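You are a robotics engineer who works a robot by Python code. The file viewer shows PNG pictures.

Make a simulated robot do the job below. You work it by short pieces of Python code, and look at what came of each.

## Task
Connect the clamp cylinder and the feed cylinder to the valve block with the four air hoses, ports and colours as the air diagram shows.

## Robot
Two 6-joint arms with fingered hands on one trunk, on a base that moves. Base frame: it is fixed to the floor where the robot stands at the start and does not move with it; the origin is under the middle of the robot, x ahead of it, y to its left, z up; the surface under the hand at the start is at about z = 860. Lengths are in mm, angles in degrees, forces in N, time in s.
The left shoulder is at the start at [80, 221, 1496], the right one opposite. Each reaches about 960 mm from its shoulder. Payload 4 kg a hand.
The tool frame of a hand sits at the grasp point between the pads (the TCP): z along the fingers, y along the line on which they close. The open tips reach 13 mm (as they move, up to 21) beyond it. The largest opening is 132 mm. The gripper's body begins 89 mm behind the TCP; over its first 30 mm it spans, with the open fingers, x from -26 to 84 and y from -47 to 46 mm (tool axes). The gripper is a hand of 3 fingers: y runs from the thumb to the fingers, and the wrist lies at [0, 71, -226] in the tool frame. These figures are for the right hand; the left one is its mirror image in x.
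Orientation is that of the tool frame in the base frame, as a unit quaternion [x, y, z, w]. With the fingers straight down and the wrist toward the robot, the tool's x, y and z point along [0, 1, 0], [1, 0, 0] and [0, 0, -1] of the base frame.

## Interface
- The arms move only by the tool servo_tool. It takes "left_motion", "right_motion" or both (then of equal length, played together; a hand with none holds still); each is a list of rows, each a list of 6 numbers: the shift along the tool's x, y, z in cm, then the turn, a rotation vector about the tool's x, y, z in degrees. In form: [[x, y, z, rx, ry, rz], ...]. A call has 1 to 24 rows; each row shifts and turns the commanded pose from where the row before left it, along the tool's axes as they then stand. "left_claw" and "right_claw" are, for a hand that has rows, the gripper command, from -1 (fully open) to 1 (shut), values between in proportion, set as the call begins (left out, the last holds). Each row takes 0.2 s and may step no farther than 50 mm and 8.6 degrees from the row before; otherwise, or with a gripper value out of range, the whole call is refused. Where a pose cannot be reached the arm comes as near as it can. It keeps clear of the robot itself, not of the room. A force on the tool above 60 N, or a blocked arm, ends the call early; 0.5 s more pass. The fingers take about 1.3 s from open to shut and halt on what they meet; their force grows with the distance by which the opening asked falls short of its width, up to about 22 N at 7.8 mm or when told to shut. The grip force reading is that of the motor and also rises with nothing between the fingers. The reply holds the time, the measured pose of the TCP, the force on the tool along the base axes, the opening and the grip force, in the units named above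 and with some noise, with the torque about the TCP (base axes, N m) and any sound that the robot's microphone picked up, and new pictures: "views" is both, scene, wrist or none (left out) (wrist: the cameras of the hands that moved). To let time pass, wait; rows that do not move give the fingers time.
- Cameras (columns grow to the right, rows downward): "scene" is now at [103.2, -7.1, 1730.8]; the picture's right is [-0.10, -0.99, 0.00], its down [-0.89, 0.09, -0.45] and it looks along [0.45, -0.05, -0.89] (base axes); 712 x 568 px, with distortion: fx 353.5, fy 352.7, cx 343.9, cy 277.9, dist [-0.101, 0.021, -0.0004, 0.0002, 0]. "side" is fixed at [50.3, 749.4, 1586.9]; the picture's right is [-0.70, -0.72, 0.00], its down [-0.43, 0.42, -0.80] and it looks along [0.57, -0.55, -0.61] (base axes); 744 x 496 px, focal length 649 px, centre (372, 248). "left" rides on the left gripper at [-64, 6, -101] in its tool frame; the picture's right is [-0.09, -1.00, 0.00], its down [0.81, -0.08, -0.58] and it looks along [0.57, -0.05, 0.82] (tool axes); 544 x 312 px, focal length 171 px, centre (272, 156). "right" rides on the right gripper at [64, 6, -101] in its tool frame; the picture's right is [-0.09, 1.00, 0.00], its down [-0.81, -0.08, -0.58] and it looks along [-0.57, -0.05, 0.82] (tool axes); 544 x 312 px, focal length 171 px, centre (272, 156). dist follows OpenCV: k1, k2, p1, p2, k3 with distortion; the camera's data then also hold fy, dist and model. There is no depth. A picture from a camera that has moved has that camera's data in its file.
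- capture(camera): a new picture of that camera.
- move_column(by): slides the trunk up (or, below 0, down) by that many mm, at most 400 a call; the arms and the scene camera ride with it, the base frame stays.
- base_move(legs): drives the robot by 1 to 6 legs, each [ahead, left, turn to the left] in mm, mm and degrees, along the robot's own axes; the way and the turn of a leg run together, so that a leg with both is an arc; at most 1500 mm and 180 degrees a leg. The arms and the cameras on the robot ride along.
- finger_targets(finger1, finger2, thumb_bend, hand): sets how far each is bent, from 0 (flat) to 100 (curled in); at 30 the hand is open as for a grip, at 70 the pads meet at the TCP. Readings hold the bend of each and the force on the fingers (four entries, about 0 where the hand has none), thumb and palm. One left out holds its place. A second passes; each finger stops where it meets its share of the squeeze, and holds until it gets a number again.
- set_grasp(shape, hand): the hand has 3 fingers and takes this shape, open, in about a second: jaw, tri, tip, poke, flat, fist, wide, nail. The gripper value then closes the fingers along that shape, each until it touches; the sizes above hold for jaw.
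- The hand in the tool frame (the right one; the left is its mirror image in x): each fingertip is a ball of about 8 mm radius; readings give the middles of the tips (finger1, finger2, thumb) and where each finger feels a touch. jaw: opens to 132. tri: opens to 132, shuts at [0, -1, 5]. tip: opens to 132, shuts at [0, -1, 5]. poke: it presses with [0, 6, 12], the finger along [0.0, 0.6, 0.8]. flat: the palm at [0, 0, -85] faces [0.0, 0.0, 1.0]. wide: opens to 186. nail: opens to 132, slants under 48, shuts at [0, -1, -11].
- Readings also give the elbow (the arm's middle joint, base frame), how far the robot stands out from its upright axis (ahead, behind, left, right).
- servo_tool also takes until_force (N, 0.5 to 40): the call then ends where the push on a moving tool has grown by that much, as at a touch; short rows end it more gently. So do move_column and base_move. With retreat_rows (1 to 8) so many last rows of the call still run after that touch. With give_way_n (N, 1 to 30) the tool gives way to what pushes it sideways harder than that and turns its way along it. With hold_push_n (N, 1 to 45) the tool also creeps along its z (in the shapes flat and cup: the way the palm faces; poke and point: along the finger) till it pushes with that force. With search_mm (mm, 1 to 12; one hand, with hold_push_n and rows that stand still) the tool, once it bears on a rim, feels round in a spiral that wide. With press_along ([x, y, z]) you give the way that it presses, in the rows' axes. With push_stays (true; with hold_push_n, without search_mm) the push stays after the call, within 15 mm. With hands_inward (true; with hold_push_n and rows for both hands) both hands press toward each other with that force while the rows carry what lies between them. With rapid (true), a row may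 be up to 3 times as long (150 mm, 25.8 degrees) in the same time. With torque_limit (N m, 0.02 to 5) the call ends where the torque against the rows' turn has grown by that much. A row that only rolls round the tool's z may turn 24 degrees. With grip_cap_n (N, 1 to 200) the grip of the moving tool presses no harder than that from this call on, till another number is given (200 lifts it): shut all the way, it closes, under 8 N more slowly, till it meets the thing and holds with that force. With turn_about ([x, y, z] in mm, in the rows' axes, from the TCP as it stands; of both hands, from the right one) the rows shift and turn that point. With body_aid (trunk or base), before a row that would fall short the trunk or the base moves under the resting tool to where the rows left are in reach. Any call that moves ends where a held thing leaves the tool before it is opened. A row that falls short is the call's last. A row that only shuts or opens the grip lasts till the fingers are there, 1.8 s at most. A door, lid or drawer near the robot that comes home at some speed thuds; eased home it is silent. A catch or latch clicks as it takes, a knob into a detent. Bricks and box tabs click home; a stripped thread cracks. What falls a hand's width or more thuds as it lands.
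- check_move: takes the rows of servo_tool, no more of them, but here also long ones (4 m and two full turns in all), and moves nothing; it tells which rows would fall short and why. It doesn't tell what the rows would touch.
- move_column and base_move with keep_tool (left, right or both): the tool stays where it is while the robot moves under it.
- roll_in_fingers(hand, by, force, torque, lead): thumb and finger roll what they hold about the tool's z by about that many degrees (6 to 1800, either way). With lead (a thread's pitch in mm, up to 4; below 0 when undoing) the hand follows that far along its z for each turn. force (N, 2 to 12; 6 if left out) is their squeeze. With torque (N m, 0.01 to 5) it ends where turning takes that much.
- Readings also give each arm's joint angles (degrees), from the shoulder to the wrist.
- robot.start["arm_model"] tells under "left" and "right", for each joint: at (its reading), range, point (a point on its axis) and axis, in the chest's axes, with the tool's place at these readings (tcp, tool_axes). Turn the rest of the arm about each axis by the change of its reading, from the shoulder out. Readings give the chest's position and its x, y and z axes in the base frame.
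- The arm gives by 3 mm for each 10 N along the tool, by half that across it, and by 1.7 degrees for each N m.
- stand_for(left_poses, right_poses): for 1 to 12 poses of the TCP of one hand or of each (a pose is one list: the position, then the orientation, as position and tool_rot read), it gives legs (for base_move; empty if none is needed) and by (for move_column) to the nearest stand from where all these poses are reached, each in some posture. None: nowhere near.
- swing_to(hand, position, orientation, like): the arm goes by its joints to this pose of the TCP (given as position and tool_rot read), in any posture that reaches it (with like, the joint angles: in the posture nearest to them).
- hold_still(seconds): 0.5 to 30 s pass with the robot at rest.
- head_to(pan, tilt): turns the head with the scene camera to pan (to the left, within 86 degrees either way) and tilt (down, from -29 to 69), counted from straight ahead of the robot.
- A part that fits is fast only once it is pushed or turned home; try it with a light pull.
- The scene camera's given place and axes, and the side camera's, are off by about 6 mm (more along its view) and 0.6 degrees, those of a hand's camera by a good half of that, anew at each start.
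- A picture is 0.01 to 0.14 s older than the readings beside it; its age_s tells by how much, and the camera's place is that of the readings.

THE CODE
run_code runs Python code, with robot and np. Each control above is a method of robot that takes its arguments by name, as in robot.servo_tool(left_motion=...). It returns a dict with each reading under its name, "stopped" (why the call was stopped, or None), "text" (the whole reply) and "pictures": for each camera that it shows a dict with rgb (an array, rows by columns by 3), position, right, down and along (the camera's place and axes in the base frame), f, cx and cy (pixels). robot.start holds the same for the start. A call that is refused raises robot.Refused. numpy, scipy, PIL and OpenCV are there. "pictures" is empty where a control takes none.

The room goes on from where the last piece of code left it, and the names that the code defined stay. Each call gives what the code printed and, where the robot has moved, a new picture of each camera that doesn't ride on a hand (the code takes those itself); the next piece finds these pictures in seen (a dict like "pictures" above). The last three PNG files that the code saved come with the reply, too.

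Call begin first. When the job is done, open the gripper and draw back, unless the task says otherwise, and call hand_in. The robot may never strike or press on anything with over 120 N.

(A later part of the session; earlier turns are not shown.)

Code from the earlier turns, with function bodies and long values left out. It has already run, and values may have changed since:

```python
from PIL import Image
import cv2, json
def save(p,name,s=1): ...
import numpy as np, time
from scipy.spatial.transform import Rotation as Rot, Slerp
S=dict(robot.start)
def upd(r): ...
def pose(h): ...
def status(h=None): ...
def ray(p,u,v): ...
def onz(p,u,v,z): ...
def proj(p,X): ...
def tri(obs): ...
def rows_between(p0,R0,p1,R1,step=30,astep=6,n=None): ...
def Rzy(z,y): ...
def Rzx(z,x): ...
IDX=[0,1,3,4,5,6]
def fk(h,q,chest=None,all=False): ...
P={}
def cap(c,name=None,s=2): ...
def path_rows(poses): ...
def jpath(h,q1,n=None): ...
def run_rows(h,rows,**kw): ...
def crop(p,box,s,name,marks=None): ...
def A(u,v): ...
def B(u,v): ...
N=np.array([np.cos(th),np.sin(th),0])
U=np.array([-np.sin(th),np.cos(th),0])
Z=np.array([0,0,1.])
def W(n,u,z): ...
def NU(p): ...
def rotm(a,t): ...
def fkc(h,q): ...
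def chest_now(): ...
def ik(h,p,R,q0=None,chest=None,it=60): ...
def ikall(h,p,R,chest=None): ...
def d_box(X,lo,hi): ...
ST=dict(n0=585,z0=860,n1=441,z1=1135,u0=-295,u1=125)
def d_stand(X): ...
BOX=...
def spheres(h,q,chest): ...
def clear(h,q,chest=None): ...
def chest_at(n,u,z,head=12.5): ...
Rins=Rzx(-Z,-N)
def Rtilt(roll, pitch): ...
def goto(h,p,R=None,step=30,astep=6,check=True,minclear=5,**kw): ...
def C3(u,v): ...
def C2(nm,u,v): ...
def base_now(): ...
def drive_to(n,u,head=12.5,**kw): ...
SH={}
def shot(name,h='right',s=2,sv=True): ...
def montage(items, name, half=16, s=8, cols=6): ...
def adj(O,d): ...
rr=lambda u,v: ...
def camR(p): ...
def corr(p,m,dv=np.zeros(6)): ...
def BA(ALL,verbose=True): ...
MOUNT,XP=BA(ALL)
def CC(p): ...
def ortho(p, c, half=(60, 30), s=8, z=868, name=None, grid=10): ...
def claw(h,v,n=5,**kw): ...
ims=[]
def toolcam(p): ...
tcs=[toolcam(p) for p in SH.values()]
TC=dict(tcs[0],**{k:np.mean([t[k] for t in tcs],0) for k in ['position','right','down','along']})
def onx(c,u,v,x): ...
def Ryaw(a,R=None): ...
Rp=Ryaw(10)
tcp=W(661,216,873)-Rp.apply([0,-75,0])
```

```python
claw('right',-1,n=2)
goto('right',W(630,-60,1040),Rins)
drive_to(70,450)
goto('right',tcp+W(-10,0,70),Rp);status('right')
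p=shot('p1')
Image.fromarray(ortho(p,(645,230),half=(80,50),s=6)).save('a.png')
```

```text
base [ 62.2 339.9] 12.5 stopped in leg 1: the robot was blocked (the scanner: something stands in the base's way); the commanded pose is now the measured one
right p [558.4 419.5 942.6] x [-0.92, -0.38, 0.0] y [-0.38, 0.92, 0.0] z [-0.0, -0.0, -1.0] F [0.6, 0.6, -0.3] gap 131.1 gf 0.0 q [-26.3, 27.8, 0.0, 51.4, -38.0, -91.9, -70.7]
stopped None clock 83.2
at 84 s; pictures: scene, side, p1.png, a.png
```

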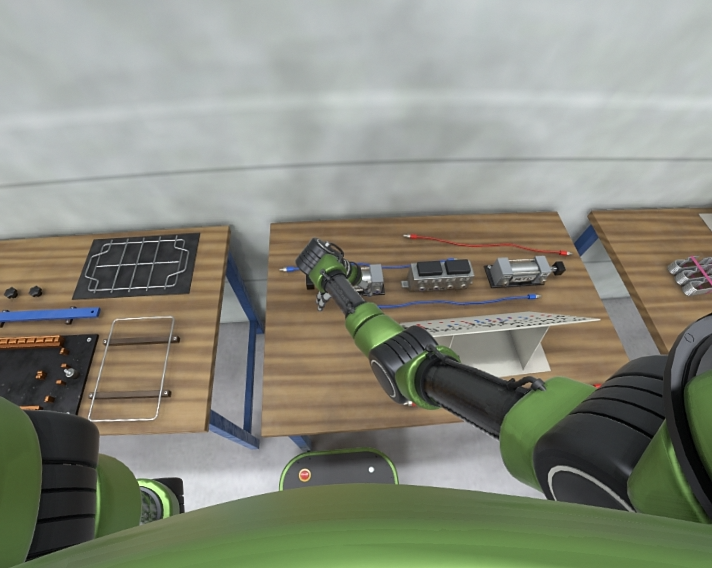

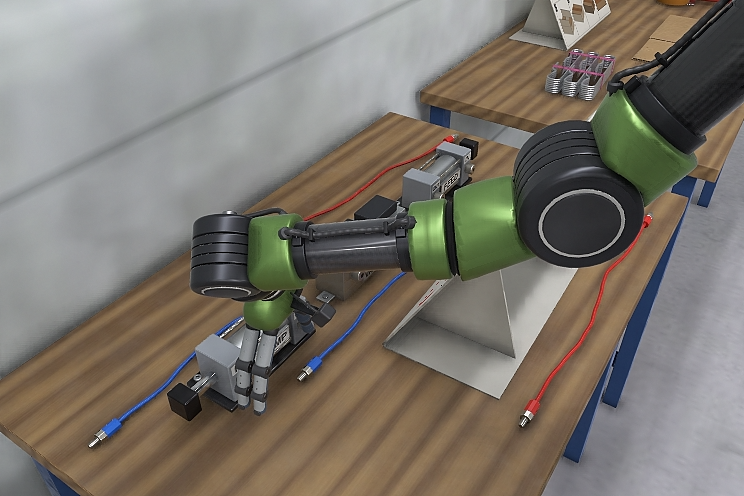

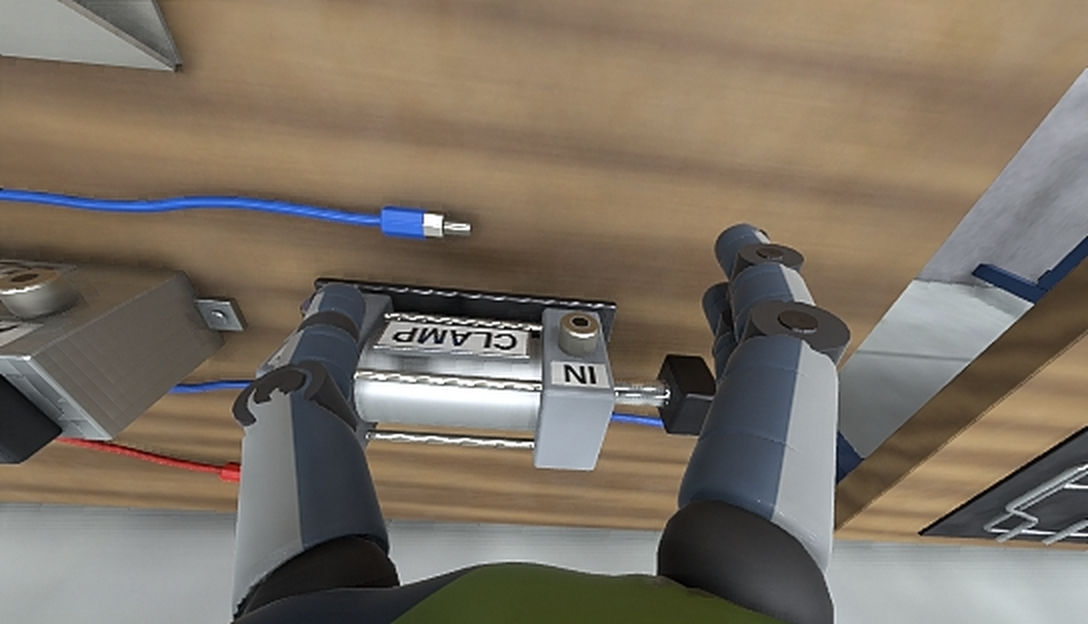

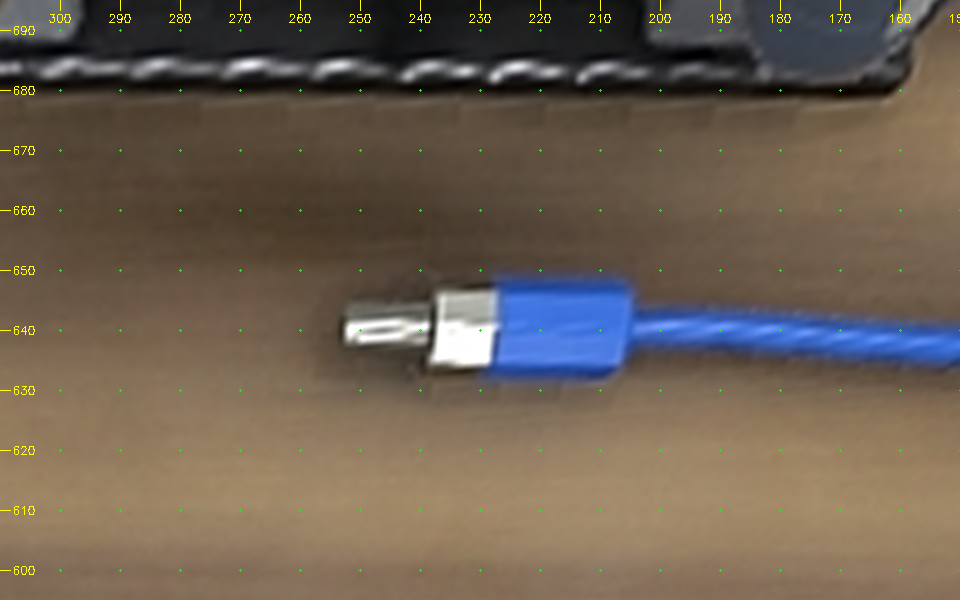

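```python
for cz in [1584,1560,1540,1520]:
    c,C=chest_now();ch=(np.array([c[0],c[1],cz]),C);o=[]
    for d in [[0,0,70],[0,0,0],[-55,0,0]]:
        q,e=ik('right',tcp+W(*d),Rp,[0,30,0,50,-40,-90,-80],ch);o.append((q[IDX].round().tolist(),round(e),clear('right',q,ch)))
    print(cz,o)
```

```text
1584 [([-26.0, 31.0, 45.0, -38.0, -89.0, -70.0], 0, (84, 'clamp', 'palm')), ([-25.0, 35.0, 28.0, -38.0, -78.0, -61.0], 14, (39, 'clamp', 'palm')), ([-28.0, 27.0, 40.0, -38.0, -83.0, -62.0], 0, (63, 'clamp', 'palm'))]
1560 [([-26.0, 30.0, 52.0, -38.0, -94.0, -73.0], 0, (84, 'clamp', 'palm')), ([-26.0, 41.0, 18.0, -39.0, -76.0, -59.0], 0, (21, 'clamp', 'palm')), ([-28.0, 24.0, 49.0, -37.0, -88.0, -65.0], 0, (63, 'clamp', 'palm'))]
1540 [([-26.0, 29.0, 57.0, -38.0, -97.0, -75.0], 0, (78, 'stand', 'fore')), ([-26.0, 35.0, 34.0, -38.0, -84.0, -65.0], 0, (21, 'clamp', 'palm')), ([-28.0, 22.0, 56.0, -37.0, -92.0, -68.0], 0, (63, 'clamp', 'palm'))]
1520 [([-26.0, 28.0, 62.0, -39.0, -100.0, -78.0], 0, (68, 'stand', 'elbow')), ([-26.0, 32.0, 43.0, -38.0, -88.0, -69.0], 0, (21, 'clamp', 'palm')), ([-28.0, 21.0, 61.0, -38.0, -95.0, -71.0], 0, (63, 'clamp', 'palm'))]
at 84 s; pictures: none, as the robot has not moved
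```

```python
upd(robot.move_column(by=-55,keep_tool='right'));status('right')
tcp=W(660,216,873)-Rp.apply([0,-75,0])
goto('right',tcp+W(0,0,50),Rp)
r=goto('right',tcp+W(0,0,12),Rp,step=10,until_force=5);status('right')
shot('p2')
```

```text
right p [558.9 419.8 943.4] x [-0.92, -0.38, 0.0] y [-0.38, 0.92, 0.0] z [-0.0, 0.0, -1.0] F [0.7, 0.3, 0.4] gap 131.1 gf 0.1 q [-26.2, 25.4, 0.0, 64.2, -38.6, -100.1, -77.2]
stopped None clock 85.4
right p [570.  423.3 886.8] x [-0.92, -0.38, -0.01] y [-0.38, 0.92, -0.0] z [0.01, -0.0, -1.0] F [-0.7, 0.4, -0.6] gap 131.1 gf 0.0 q [-25.9, 30.4, 0.0, 46.2, -38.3, -89.4, -69.1]
stopped None clock 88.0
at 88 s; pictures: scene, side, p2.png
```

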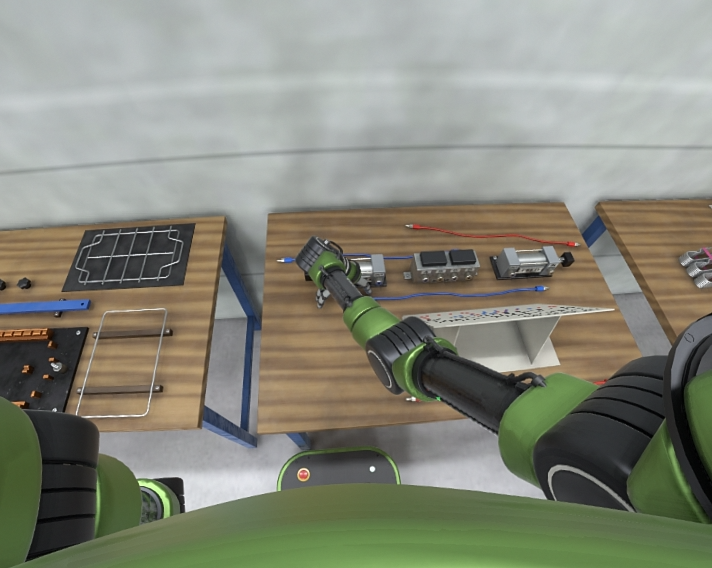

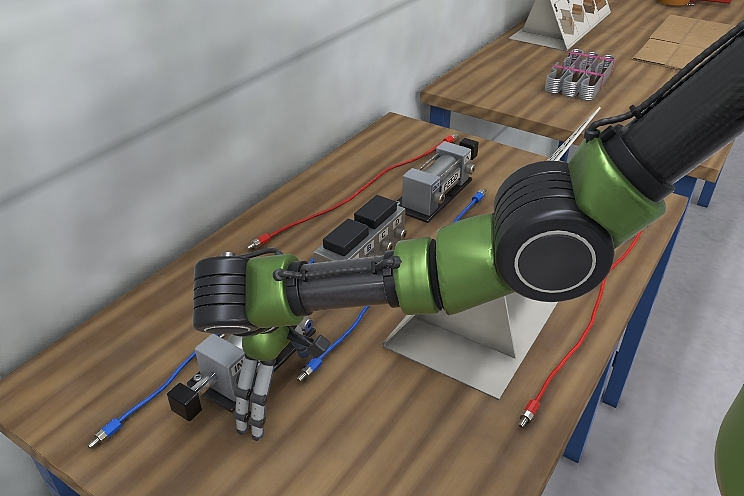

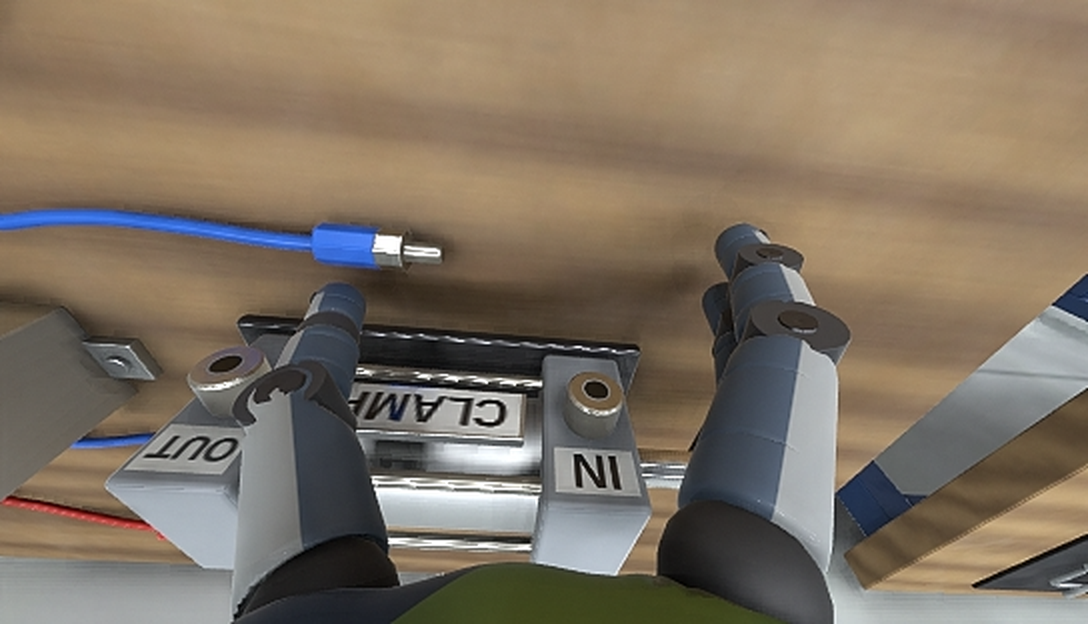

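```python
def rel(h,d,n=1,**kw):
    p,R=pose(h);row=[*map(float,R.inv().apply(np.array(d,float))/10/n),0,0,0]
    return upd(robot.servo_tool(**{h+'_motion':[row]*n},**kw))
def avgpose(h,k=4):
    ps=[];qs=[];fs=[]
    for i in range(k):
        upd(robot.hold_still(seconds=0.5));p,R=pose(h);ps.append(p);qs.append(R.as_quat());fs.append(S[h+'_contact_force'])
    p=np.mean(ps,0);R=Rot.from_quat(qs).mean();S[h+'_position']=p.tolist();S[h+'_tool_rot']=R.as_quat().tolist()
    return p,R,np.mean(fs,0),np.std(ps,0)
r=rel('right',[0,0,-20],n=14,until_force=3);print(r['text'])
p,R,F,sdv=avgpose('right');print(NU(p),F,sdv)
```

```text
clock: 91.7
left_position: [-187.2, 1071.1, 1040.2]
left_tool_rot: [-0.176, 0.889, 0.414, -0.083]
left_contact_force: [0.5, -0.1, -0.2]
left_moment: [0.02, 0.0, 0.03]
left_finger_gap: 132.1
left_grasp_force: 0.1
left_shape: jaw
left_bend: [30.0, 30.0, 30.0]
left_finger forces: [0.0, 0.0, 0.0, 0.0, 0.1, 0.0]
left_fingertips: [[-12.2, 74.3, 4.9], [11.9, 73.3, 4.9], [-0.3, -75.0, 4.3]]
left_joint angles: [100.1, 5.0, 0.0, 104.7, 0.0, -99.7, -0.2]
left_elbow: [-10.6, 643.4, 1160.2]
right_position: [568.8, 424.0, 872.0]
right_tool_rot: [-0.196, 0.981, 0.0, 0.003]
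right_contact_force: [0.4, -0.3, 0.8]
right_moment: [0.0, -0.04, 0.0]
right_finger_gap: 131.4
right_grasp_force: 0.0
right_shape: jaw
right_bend: [30.0, 29.0, 30.0]
right_finger forces: [0.4, 0.5, 0.1, 0.1, 0.3, 0.0]
right_fingertips: [[11.8, 74.4, 4.7], [-12.4, 74.9, 5.3], [-0.2, -75.4, 3.9]]
right_touch: [[11.4, 74.0, 11.9], [-11.5, 74.9, 11.1], [-0.1, -75.0, 12.0]]
right_joint angles: [-25.9, 31.6, 0.0, 42.0, -38.3, -87.0, -67.3]
right_elbow: [292.0, 286.4, 1235.4]
right joints allow a turn about the tool's z of: [20.0, -90.0]
trunk travel left (down, up): [-784.0, 56.0]
robot x, y, heading: [-12.8, 345.3, 12.5]
stands out: [636.0, 290.0, 812.0, 314.0]
chest position: [-11.5, 347.7, 1529.9]
chest axes: [[0.9761, 0.2173, -0.0016], [-0.2174, 0.9761, -0.0015], [0.0012, 0.0018, 1.0]]
head pan, tilt: [-4.9, 58.0]
stops so far: 1
stopped in row 13 (right hand): the force on the tool changed by as much as was asked; the commanded pose now lies on the row's line, as far along as the tool got
[646.9 290.8 872.1] [-0.2  0.1  1.6] [0.1 0.1 0.1]
at 94 s; pictures: scene, side
```

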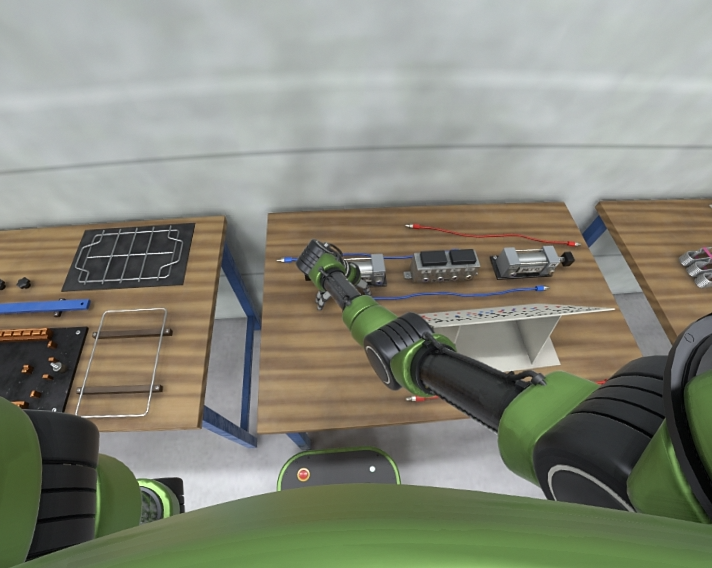

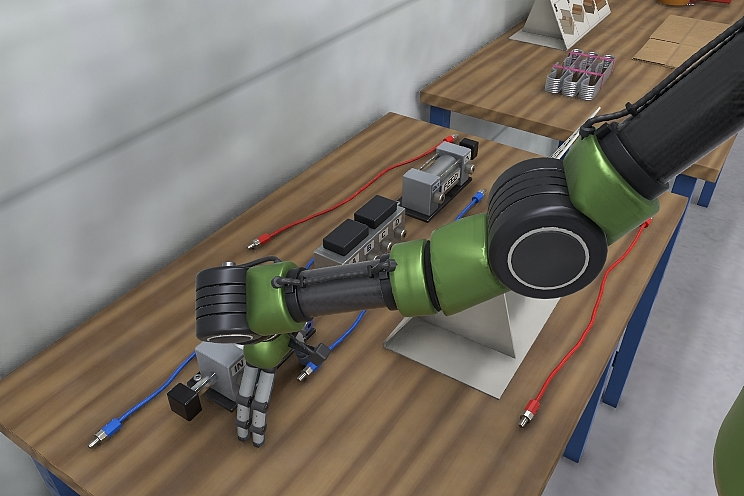

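```python
rel('right',[0,0,2]);r=rel('right',-52*N,n=10,until_force=8);status('right')
rel('right',6*N);rel('right',[0,0,50],n=2)
p=shot('p3')
Image.fromarray(ortho(p,(610,200),half=(90,50),s=6)).save('a.png')
```

```text
right p [519.6 411.8 873. ] x [-0.92, -0.38, -0.01] y [-0.38, 0.92, -0.0] z [0.01, -0.0, -1.0] F [0.8, 0.3, 0.6] gap 131.3 gf 0.0 q [-28.5, 21.0, 0.0, 59.2, -37.8, -93.9, -69.3]
stopped None clock 97.0
at 99 s; pictures: scene, side, p3.png, a.png
```

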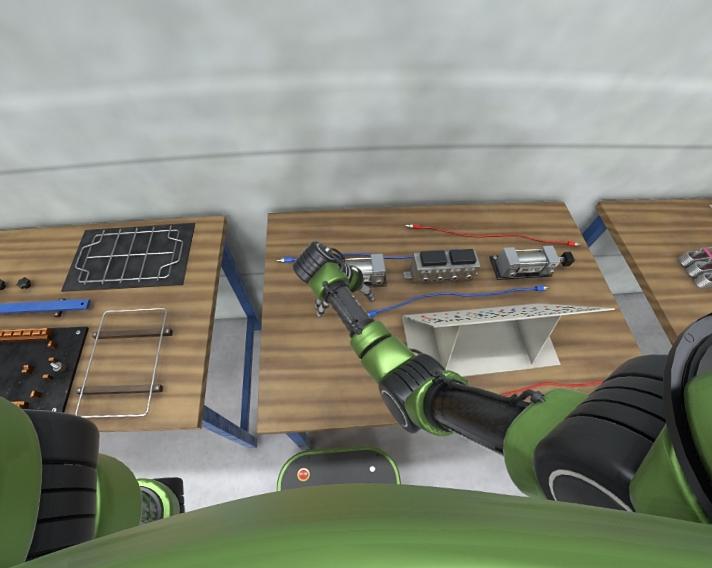

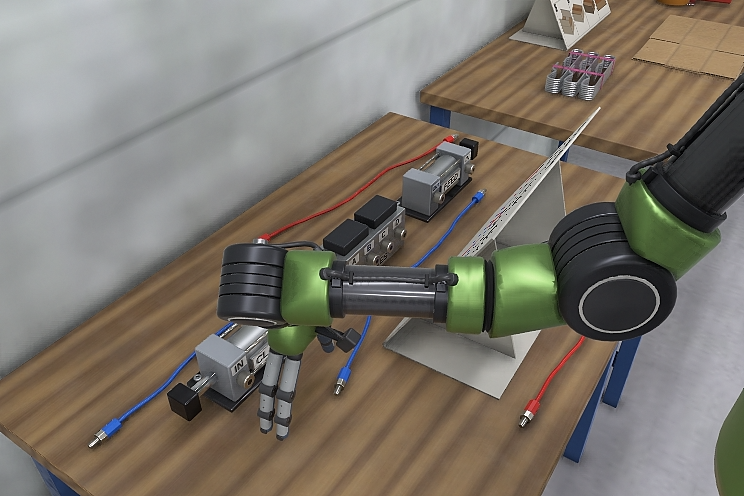

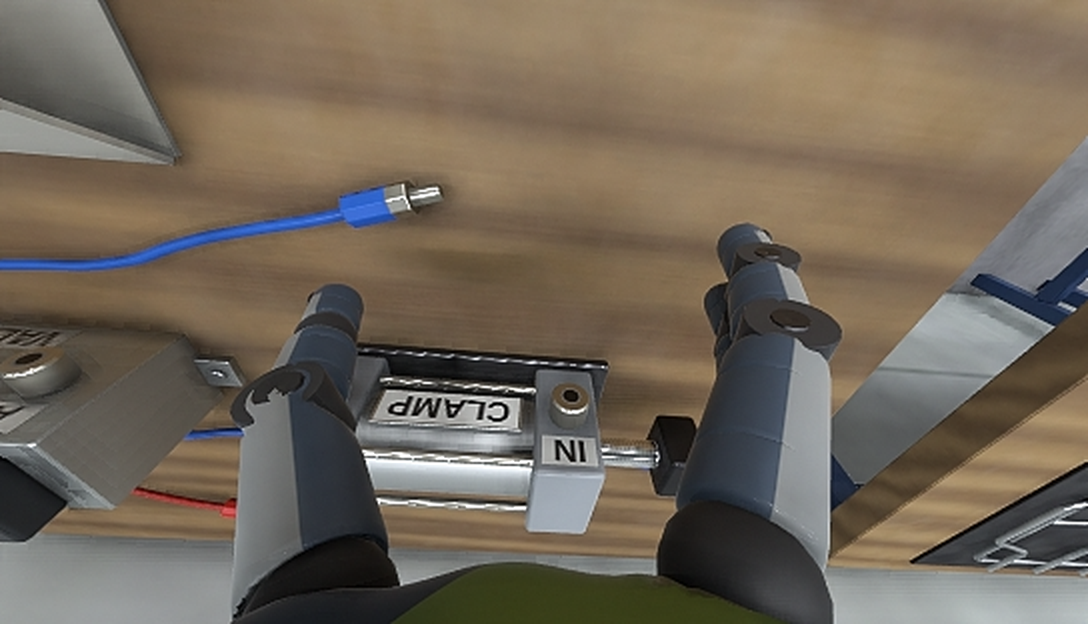

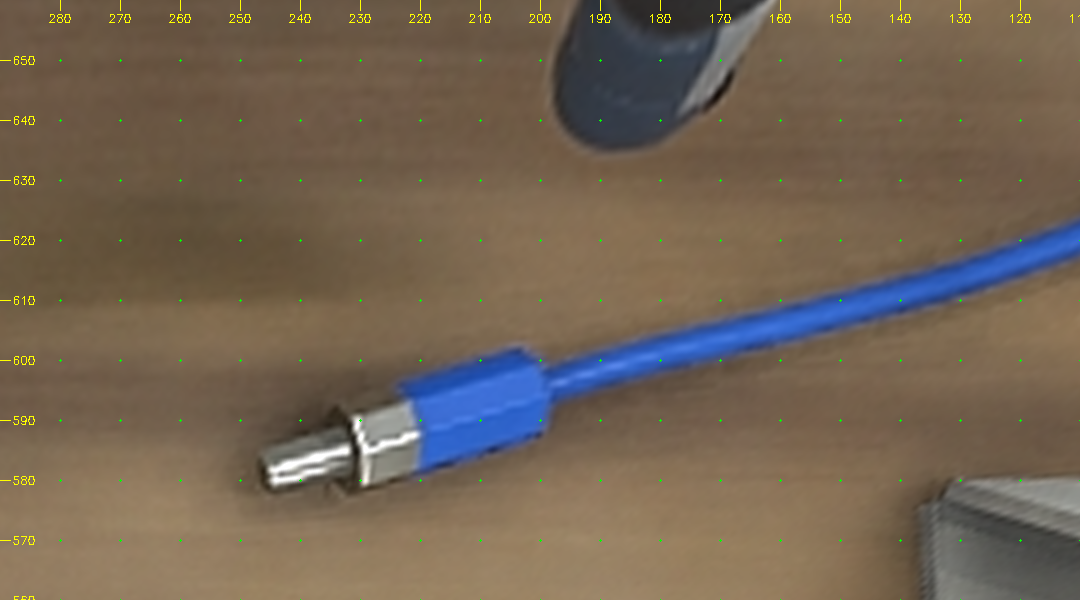

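```python
RinsA=Rzx(-Z,N)   # camera ahead
def dirv(a): return np.cos(np.radians(a))*N+np.sin(np.radians(a))*U
def seedq(R):
    y=NU(R.apply([0,1,0]));a=np.degrees(np.arctan2(y[1],y[0]))
    return [0,30,0,50,-40*np.sin(np.radians(a)),-90,-a*0.9]
def evalp(poses,bn,bu,cz,head=12.5):
    ch=chest_at(bn+1.5,bu+1.5,cz,head);o=[]
    for p,R in poses:
        q,e=ik('right',p,R,seedq(R),ch,it=40)
        if e>0.5: return None
        X,r,nm=spheres('right',q,ch);X=NU(X);arm=np.array([n not in('palm','cam') for n in nm])
        c=min((d_stand(X)-r)[arm].min(),(1025-X[:,0]-r).min())
        o.append((round(c),q[IDX].round().astype(int).tolist()))
    return o
def search(poses,bns,bus,czs,top=6,q4min=30,q6max=112,head=12.5):
    res=[]
    for bn in bns:
        for bu in bus:
            for cz in czs:
                o=evalp(poses,bn,bu,cz,head)
                if o and min(x[1][2] for x in o)>=q4min and max(abs(x[1][4]) for x in o)<=q6max and max(abs(x[1][5]) for x in o)<=165: res.append((min(x[0] for x in o),bn,bu,cz,o))
    res.sort(key=lambda x:-x[0])
    for r in res[:top]: print(r)
    return res
Rg=Rzx(-Z,dirv(107))
poses=[(W(592,210,873),Rg),(W(592,210,940),Rg),(W(625,47,907),RinsA),(W(655,47,907),RinsA)]
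t=time.time();res=search(poses,[30,45,60,75],[150,200,250,300,340],[1540,1560,1585],q4min=26,q6max=114);print(time.time()-t)
res=search(poses[2:],[30,45,60,75],[150,200,250,300,340],[1540,1560,1585])
res=search(poses[:2],[30,45,60,75],[150,200,250,300,340],[1540,1560,1585],q6max=114)
```

```text
1.0545997619628906
(10, 30, 200, 1585, [(10, [0, 27, 46, 41, -78, 79]), (40, [0, 36, 30, 42, -72, 74])])
(8, 45, 300, 1585, [(8, [12, 26, 48, 39, -85, 71]), (34, [11, 34, 34, 40, -80, 67])])
(6, 60, 340, 1585, [(6, [17, 24, 50, 38, -88, 68]), (29, [16, 32, 37, 38, -84, 65])])
(4, 45, 150, 1585, [(4, [-5, 24, 51, 41, -75, 84]), (26, [-5, 31, 39, 42, -72, 80])])
(4, 45, 250, 1585, [(4, [6, 24, 51, 40, -82, 76]), (27, [6, 31, 38, 41, -78, 72])])
(3, 45, 200, 1585, [(3, [1, 23, 52, 41, -79, 80]), (25, [0, 31, 40, 42, -75, 77])])
at 99 s; pictures: none, as the robot has not moved
```

```python
for bn,bu,cz in [(62,340,1530),(62,340,1585),(45,300,1560),(30,250,1540),(80,300,1585),(30,340,1500),(45,200,1560)]:
    for tl in [0,5,10]:
        R=Rot.from_rotvec(dirv(107)*np.radians(-tl))*Rg
        ch=chest_at(bn,bu,cz);q,e=ik('right',W(592,210,873),R,seedq(R),ch);print(bn,bu,cz,tl,q[IDX],round(e,1),clear('right',q,ch),NU(R.apply([0,71,-226])))
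```

```text
62 340 1530 0 [ -12.1   28.4   47.1   -3.5 -115.    -5.3] 3.3 (2, 'stand', 'fore') [ 67.9  20.8 226. ]
62 340 1530 5 [ -11.9   23.5   56.    -3.2 -114.6   -5.6] 0.1 (-6, 'stand', 'fore') [ 48.8  14.9 231.3]
62 340 1530 10 [ -11.7   19.3   63.    -2.8 -112.4   -5.7] 0.0 (-4, 'stand', 'fore2') [ 29.3   9.  234.9]
62 340 1585 0 [-12.1  41.7  12.1  -3.1 -93.5  -4. ] 1.7 (59, 'stand', 'palm') [ 67.9  20.8 226. ]
62 340 1585 5 [ -11.9   29.5   36.1   -2.9 -100.7   -4.8] 0.0 (29, 'stand', 'fore') [ 48.8  14.9 231.3]
62 340 1585 10 [ -11.7   23.4   46.9   -2.7 -100.4   -5.1] 0.1 (16, 'stand', 'fore2') [ 29.3   9.  234.9]
45 300 1560 0 [-15.7  47.    6.8  -0.8 -93.5  -1.1] 4.9 (57, 'stand', 'palm') [ 67.9  20.8 226. ]
45 300 1560 5 [ -15.7   33.5   33.8   -0.7 -102.5   -1.3] 0.0 (16, 'stand', 'fore') [ 48.8  14.9 231.3]
45 300 1560 10 [ -15.6   27.    45.7   -0.7 -102.9   -1.4] 0.1 (1, 'stand', 'fore2') [ 29.3   9.  234.9]
30 250 1540 0 [ -20.    39.9   27.1    2.  -106.     2.8] 15.5 (18, 'stand', 'fore') [ 67.9  20.8 226. ]
30 250 1540 5 [-20.1  42.1  21.6   1.9 -98.8   2.8] 0.1 (24, 'stand', 'fore') [ 48.8  14.9 231.3]
30 250 1540 10 [ -20.2   32.8   39.5    1.7 -102.5    3.1] 0.0 (-6, 'stand', 'fore2') [ 29.3   9.  234.9]
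80 300 1585 0 [-16.7  36.2  22.9  -0.1 -99.3  -0.3] 0.1 (47, 'stand', 'fore') [ 67.9  20.8 226. ]
80 300 1585 5 [ -16.7   27.2   40.    -0.1 -102.5   -0.3] 0.0 (15, 'stand', 'fore') [ 48.8  14.9 231.3]
80 300 1585 10 [ -16.7   21.6   49.8   -0.1 -101.6   -0.3] 0.2 (2, 'stand', 'fore2') [ 29.3   9.  234.9]
30 340 1500 0 [ -11.4   33.8   43.3   -4.  -115.    -6.2] 11.4 (1, 'stand', 'fore') [ 67.9  20.8 226. ]
30 340 1500 5 [ -11.2   28.5   53.2   -3.7 -115.    -6.5] 9.1 (-6, 'stand', 'fore') [ 48.8  14.9 231.3]
30 340 1500 10 [ -10.9   24.1   60.8   -3.3 -114.9   -6.7] 0.0 (-3, 'stand', 'fore2') [ 29.3   9.  234.9]
45 200 1560 0 [ -25.    38.9   27.1    5.2 -104.     7.4] 29.1 (27, 'stand', 'fore2') [ 67.9  20.8 226. ]
45 200 1560 5 [-25.3  40.8  22.    4.8 -97.1   7.4] 15.0 (32, 'stand', 'fore2') [ 48.8  14.9 231.3]
45 200 1560 10 [-25.6  39.3  23.8   4.4 -93.    7.6] 0.1 (23, 'stand', 'fore2') [ 29.3   9.  234.9]
at 99 s; pictures: none, as the robot has not moved
```

```python
upd(robot.move_column(by=55));status('right')
def Rpick(a,tl=0,ahead=True):
    x=dirv(a)*(1 if ahead else -1);R=Rzx(-Z,x)
    return R*Rot.from_rotvec([np.radians(tl),0,0])
R=Rpick(107,-4);print(NU(R.apply([0,71,-226])))
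def gap2claw(g): return 1-2*g/132.
goto('right',W(600,215,960),Rpick(107,-10),right_claw=gap2claw(34));status('right')
goto('right',W(592,210,905),Rpick(107,-4));status('right')
p=shot('p4')
Image.fromarray(ortho(p,(592,215),half=(60,35),s=8)).save('a.png')
```

```text
right p [523.4 413.8 978.4] x [-0.92, -0.38, -0.01] y [-0.38, 0.92, -0.0] z [0.01, -0.0, -1.0] F [0.1, -0.1, 0.2] gap 131.3 gf 0.1 q [-28.3, 20.1, 0.0, 69.3, -38.5, -100.9, -75.2]
stopped None clock 100.3
[ 52.7  16.1 230.4]
NOT MOVING (36, 'stand', 'fore') right hand would fall short: row 9, 10, 11, 12, 14 (row 9: joint 5 at its end (1 is at the shoulder); short by 5.0 mm and 5.0 degrees; no clear posture reaches the last pose from here; it does with the base 0.0 mm ahead and -100.0 to the left; it does with the tool turned by [14.0, -4.0, 2.0] degrees about the base axes; with body_aid the robot looks for a place from which the rows are in reach)
right fingertips at the last pose, as now bent (base frame): [[599.0, 386.0, 967.0], [609.0, 365.0, 967.0], [474.0, 303.0, 943.0]] [ -11.7   19.6    0.    68.2   -2.8 -115.    -5.9] 14.637917533848142
Traceback (most recent call last):
  File "code32", line 8, in <module>
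    goto('right',W(600,215,960),Rpick(107,-10),right_claw=gap2claw(34));status('right')
    ~~~~^^^^^^^^^^^^^^^^^^^^^^^^^^^^^^^^^^^^^^^^^^^^^^^^^^^^^^^^^^^^^^^
  File "code13", line 14, in goto
    print('NOT MOVING',worst,t,q,e); raise RuntimeError('check failed')
                                     ^^^^^^^^^^^^^^^^^^^^^^^^^^^^^^^^^^
RuntimeError: check failed
at 100 s; pictures: scene, side
```

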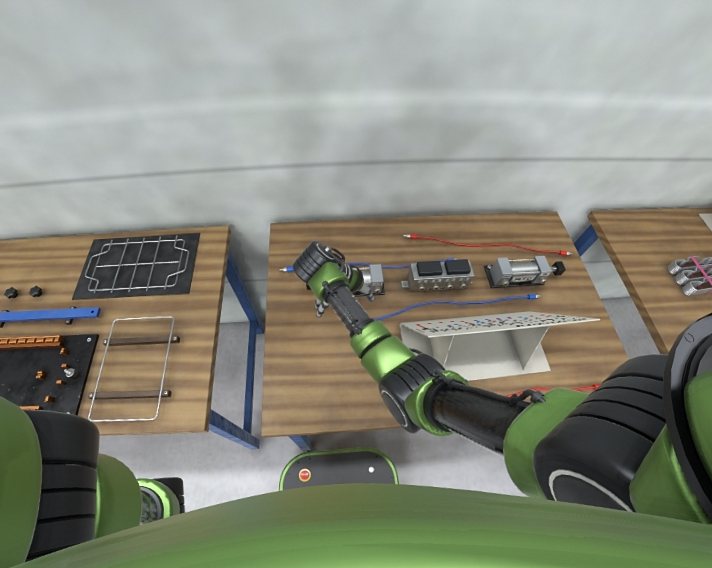

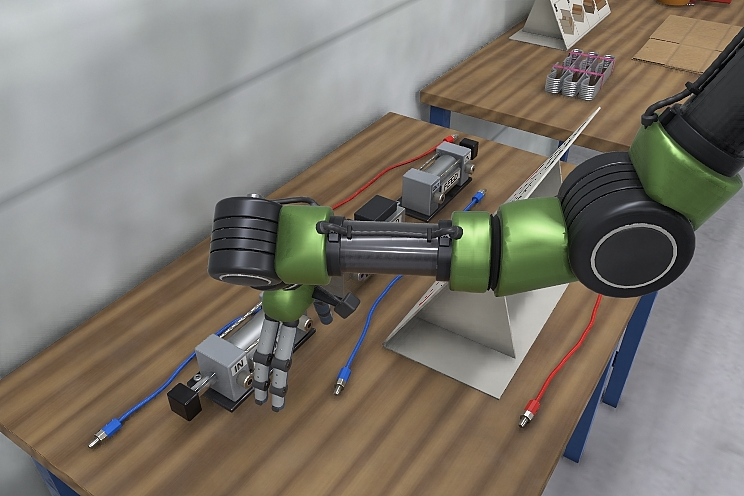

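```python
_sph=spheres
def spheres(h,q,chest):
    X,r,nm=_sph(h,q,chest);c,C=chest;p,R,_,_=fkc(h,q);g=S[h+'_finger_gap'] if GAP is None else GAP
    yt=g/2+8;k=min(1,g/132)
    loc=[([sx,yt,5],8) for sx in(12,-12)]+[([sx,max(yt,0)+16*(1-k),-3-14*k],9.5) for sx in(12,-12)]+[([sx,48+g*0.14,-38],12) for sx in(12,-12)]+[([0,-yt,4],8),([0,-yt-11*(1-k),-8-10*k],8.5),([0,-48-g*0.14,-38],13)]
    Y=np.array([C@(p+R@np.array(l))+c for l,_ in loc])
    return np.vstack([X,Y]),np.r_[r,[x[1] for x in loc]],nm+['finger']*len(loc)
GAP=None
def clear(h,q,chest=None):
    if chest is None: chest=chest_now()
    X,r,nm=spheres(h,q,chest);X=NU(X);fin=np.array([n=='finger' for n in nm])
    ds={'stand':d_stand(X)-r,'table':np.where(fin,999,X[:,2]-860-r)}
    for k,(lo,hi) in BOX.items(): ds[k]=d_box(X,lo,hi)-r
    k=min(ds,key=lambda k:ds[k].min());i=int(np.argmin(ds[k]))
    return round(float(ds[k][i])),k,nm[i]
def evalp(poses,bn,bu,cz,head=12.5):
    ch=chest_at(bn+1.5,bu+1.5,cz,head);o=[]
    for p,R in poses:
        q,e=ik('right',p,R,seedq(R),ch,it=40)
        if e>0.5: return None
        X,r,nm=spheres('right',q,ch);X=NU(X);arm=np.array([n not in('palm','cam','finger') for n in nm])
        c=min((d_stand(X)-r)[arm].min(),(1025-X[:,0]-r).min())
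        o.append((round(c),q[IDX].round().astype(int).tolist()))
    return o
def gotoj(h,p,R,seed=None,minclear=8,dry=False,slow=1,**kw):
    q0=np.array(S[h+'_joint angles']);q,e=ik(h,p,R,seedq(R) if seed is None else seed)
    cl=[clear(h,q0+(q-q0)*t) for t in np.linspace(0,1,15)];worst=min(cl)
    path=np.array([NU(fk(h,q0+(q-q0)*t)[0]) for t in np.linspace(0,1,7)])
    if dry or e>0.5 or worst[0]<minclear:
        print('q',q,'e',e,worst,path.round().tolist())
        if dry: return
        raise RuntimeError('check failed')
    rows=jpath(h,q)
    if slow!=1: rows=jpath(h,q,int(len(rows)*slow))
    t=robot.check_move(**{h+'_motion':rows[:24]})['text']
    if 'every row is in reach' not in t: print(t); raise RuntimeError('reach')
    return run_rows(h,rows,**kw)
claw('right',gap2claw(34),n=5)
gotoj('right',W(595,212,935),Rpick(107,-11),dry=True)
gotoj('right',W(595,212,935),Rpick(107,-11));status('right')
goto('right',W(592,210,900),Rpick(107,-5));status('right')
p=shot('p4')
Image.fromarray(ortho(p,(592,215),half=(60,35),s=8)).save('a.png')
```

```text
q [ -11.5   18.6    0.    65.4   -2.8 -113.    -5.9] e 0.044810607293452195 (28, 'stand', 'fore2') [[597.0, 292.0, 980.0], [601.0, 286.0, 969.0], [604.0, 276.0, 961.0], [606.0, 264.0, 953.0], [606.0, 248.0, 946.0], [602.0, 230.0, 940.0], [595.0, 212.0, 935.0]]
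right p [535.6 335.4 933.5] x [-0.49, 0.87, 0.0] y [0.86, 0.48, 0.19] z [0.16, 0.09, -0.98] F [-0.2, -1.0, -0.1] gap 33.8 gf 0.0 q [-11.6, 18.0, 0.0, 66.5, -2.6, -113.6, -5.7]
stopped None clock 106.5
right p [531.2 333.9 901.9] x [-0.49, 0.87, 0.0] y [0.87, 0.49, 0.09] z [0.08, 0.04, -1.0] F [-0.3, -0.4, -0.1] gap 33.8 gf 0.0 q [-11.9, 24.0, 0.0, 51.1, -3.0, -109.8, -5.0]
stopped None clock 107.5
at 108 s; pictures: scene, side, p4.png, a.png
```

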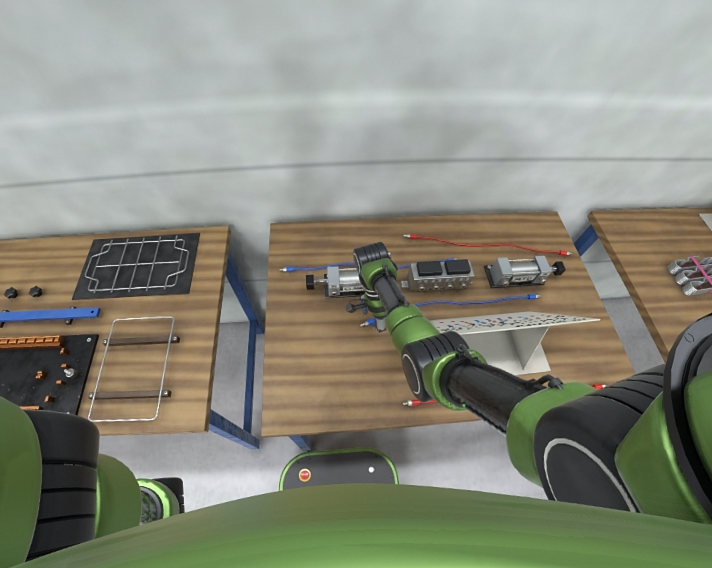

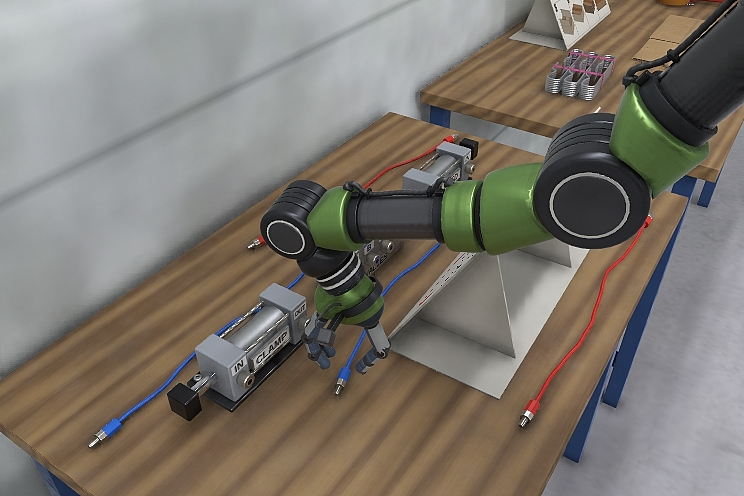

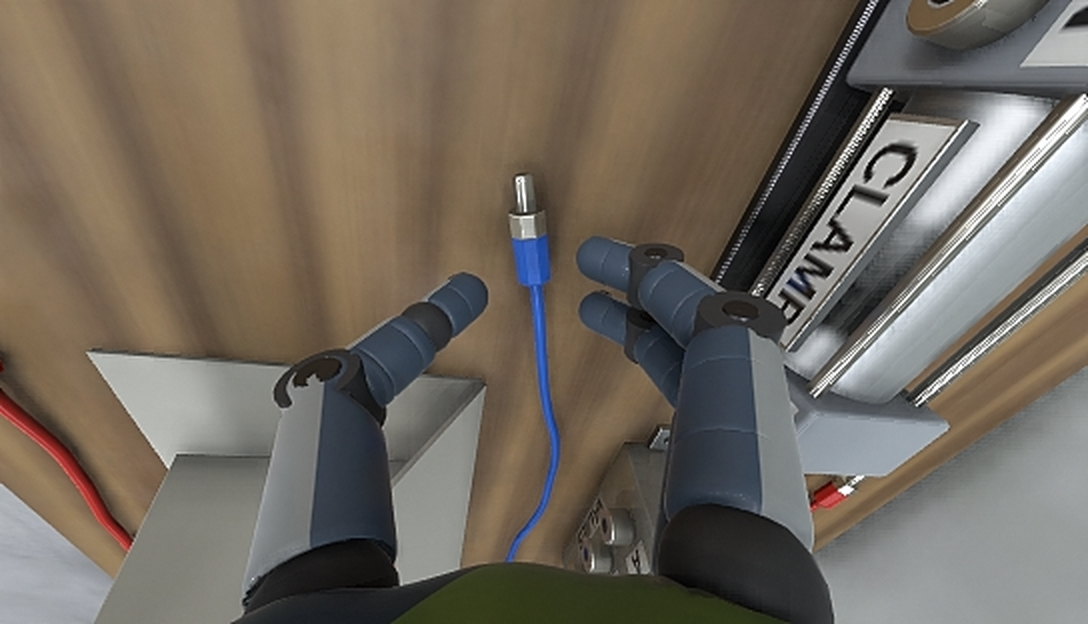

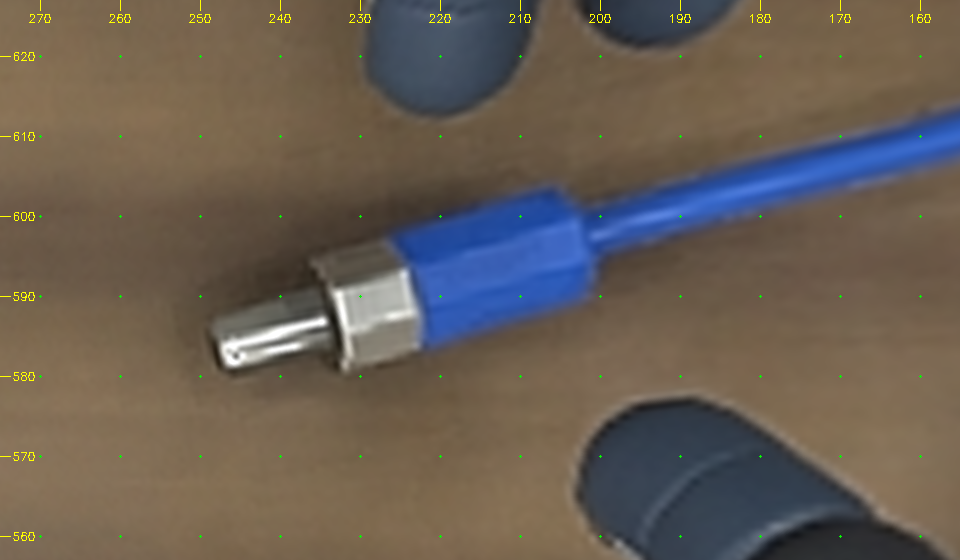

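```python
goto('right',W(593.5,213,875),Rpick(107,-3),step=8,until_force=5);status('right')
def toolview(p,name=None,s=8,half=(45,35),z=5):
    # view on the tool plane z=const : image right = tool +y, image up = tool +x
    xs=half[0]-(np.arange(int(2*half[0]*s))+.5)/s;ys=-half[1]+(np.arange(int(2*half[1]*s))+.5)/s
    YY,XX=np.meshgrid(ys,xs);X=np.stack([XX,YY,np.full_like(XX,z)],-1)
    uv=proj(TC,X.reshape(-1,3)).reshape(*XX.shape,2).astype(np.float32)
    a=cv2.remap(p['rgb'],uv[...,0],uv[...,1],cv2.INTER_CUBIC)
    for x in range(-half[0]//10*10+10,half[0],10):
        r=int((half[0]-x)*s);cv2.putText(a,str(x),(2,r+4),cv2.FONT_HERSHEY_SIMPLEX,0.4,(255,255,0),1)
        for y in range(-half[1]//10*10+10,half[1],10): cv2.circle(a,(int((y+half[1])*s),r),1,(0,255,0),-1)
    for y in range(-half[1]//10*10+10,half[1],10): cv2.putText(a,str(y),(int((y+half[1])*s)-8,12),cv2.FONT_HERSHEY_SIMPLEX,0.4,(255,255,0),1)
    for t in p.get('tips',[]): cv2.drawMarker(a,(int((t[1]+half[1])*s),int((half[0]-t[0])*s)),(255,0,255),cv2.MARKER_CROSS,10,1)
    if name: Image.fromarray(a).save(name)
    return a
p=shot('p5');toolview(p,'a.png',z=7);
```

```text
STOPPED stopped in row 4 (right hand): the force on the tool changed by as much as was asked; the commanded pose now lies on the row's line, as far along as the tool got
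right p [534.4 335.6 876.1] x [-0.5, 0.87, 0.0] y [0.86, 0.5, 0.05] z [0.05, 0.03, -1.0] F [0.3, -0.3, -0.6] gap 33.8 gf 0.1 q [-12.0, 30.8, 0.0, 34.7, -3.1, -102.3, -5.0]
stopped stopped in row 4 (right hand): the force on the tool changed by as much as was asked; the commanded pose now lies on the row's line, as far along as the tool got clock 109.9
at 110 s; pictures: scene, side, p5.png, a.png
```

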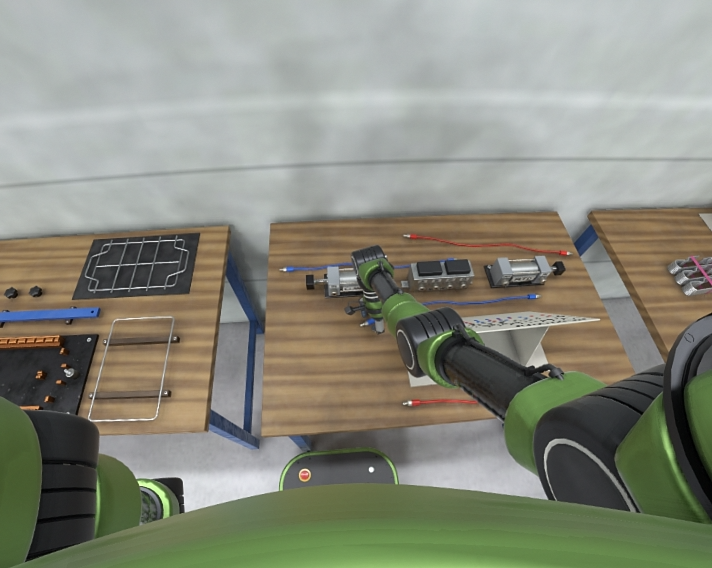

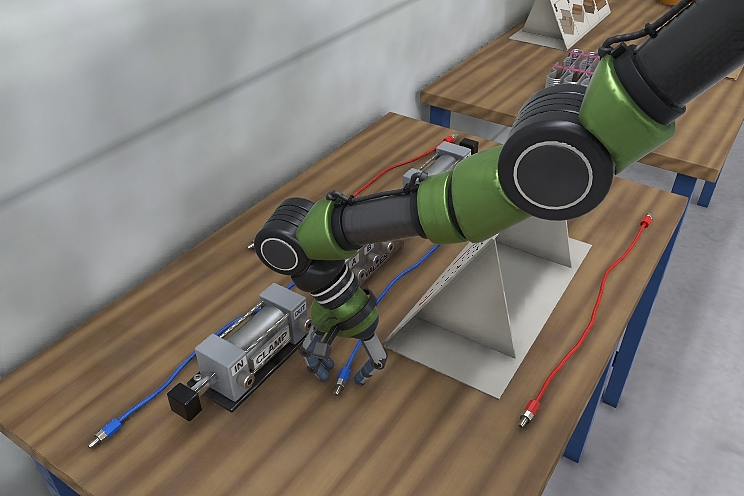

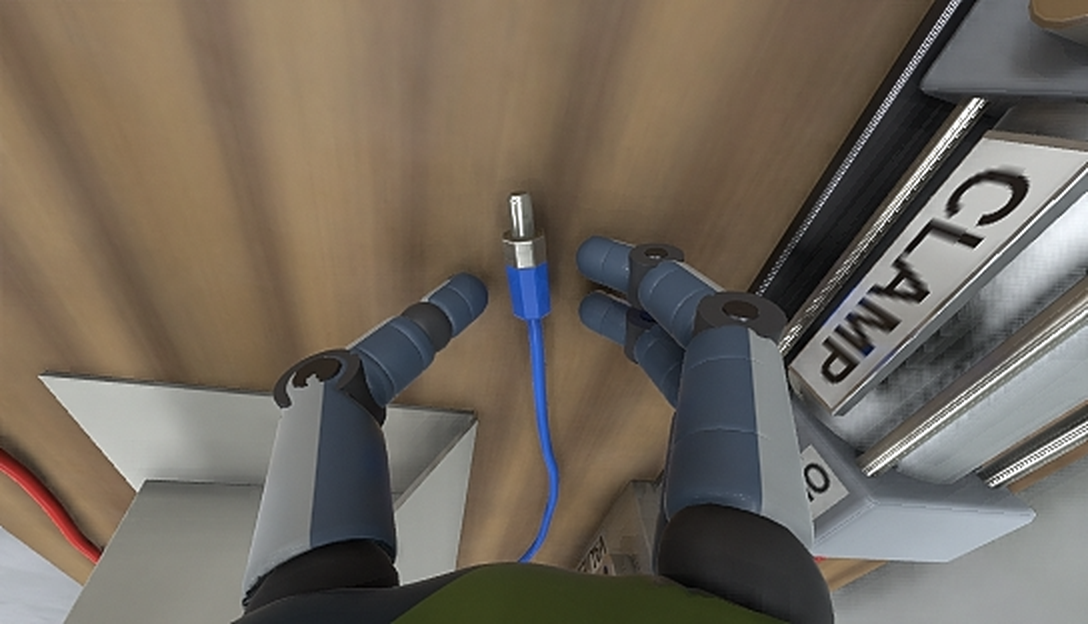

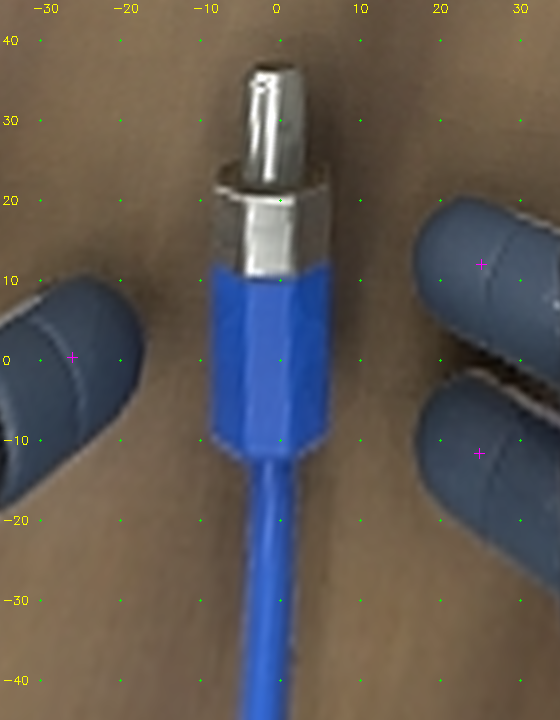

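```python
def touchinfo(r,h='right'):
    print(NU(r[h+'_position']),'F',NU(r[h+'_contact_force']),'M',r[h+'_moment'],'gap',r[h+'_finger_gap'],'gf',r[h+'_grasp_force'],'ff',r[h+'_finger forces'],'tips',r[h+'_fingertips'],'touch',r.get(h+'_touch'),'|',r['stopped'],[ (k,v) for k,v in r.items() if 'sound' in k or 'heard' in k])
r=rel('right',[0,0,-5],n=10,until_force=2.5);touchinfo(r)
```

```text
[593.5 212.  876.1] F [0.7 0.3 0.8] M [0.0, -0.01, 0.01] gap 34.3 gf 0.0 ff [0.0, 0.0, 0.0, 0.0, 0.0, 0.0] tips [[11.9, 25.2, 5.9], [-11.7, 24.9, 4.9], [0.3, -26.0, 3.8]] touch None | stopped in row 4 (right hand): the force on the tool changed by as much as was asked; the commanded pose now lies on the row's line, as far along as the tool got []
at 112 s; pictures: scene, side
```

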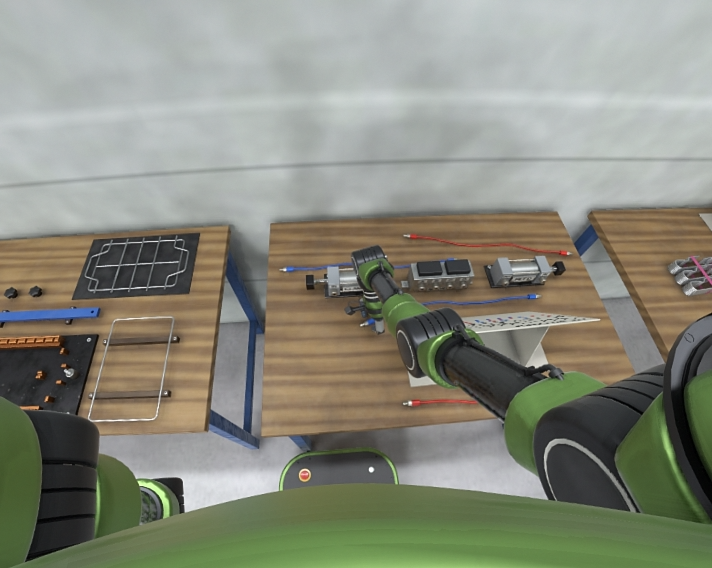

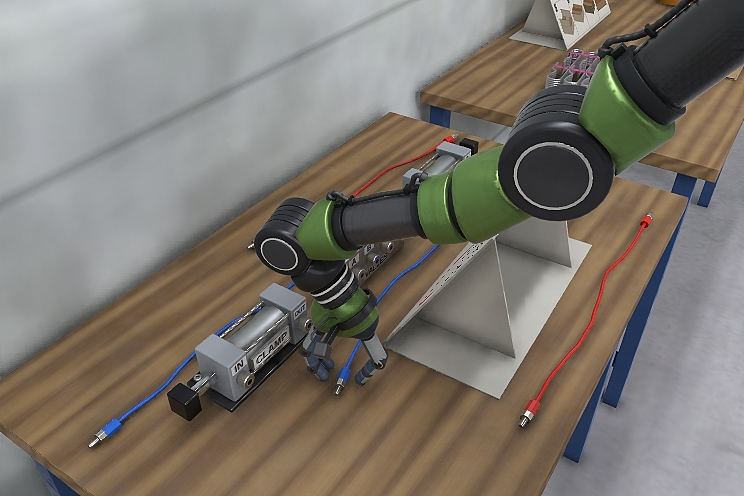

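```python
r=rel('right',[0,0,-1.5],n=2);r=upd(robot.hold_still(seconds=0.5));touchinfo(r);print(clear('right',S['right_joint angles']))
```

```text
[591.7 210.9 875.9] F [-1.5 -1.3  4.7] M [-0.02, 0.12, 0.0] gap 34.7 gf 0.1 ff [0.0, 0.0, 0.1, 0.1, 4.4, 0.0] tips [[11.9, 25.2, 5.9], [-11.7, 24.9, 4.9], [0.3, -26.0, 3.8]] touch [None, None, [-0.9, -28.3, 13.3]] | None []
(34, 'clamp', 'finger')
at 113 s; pictures: scene, side
```

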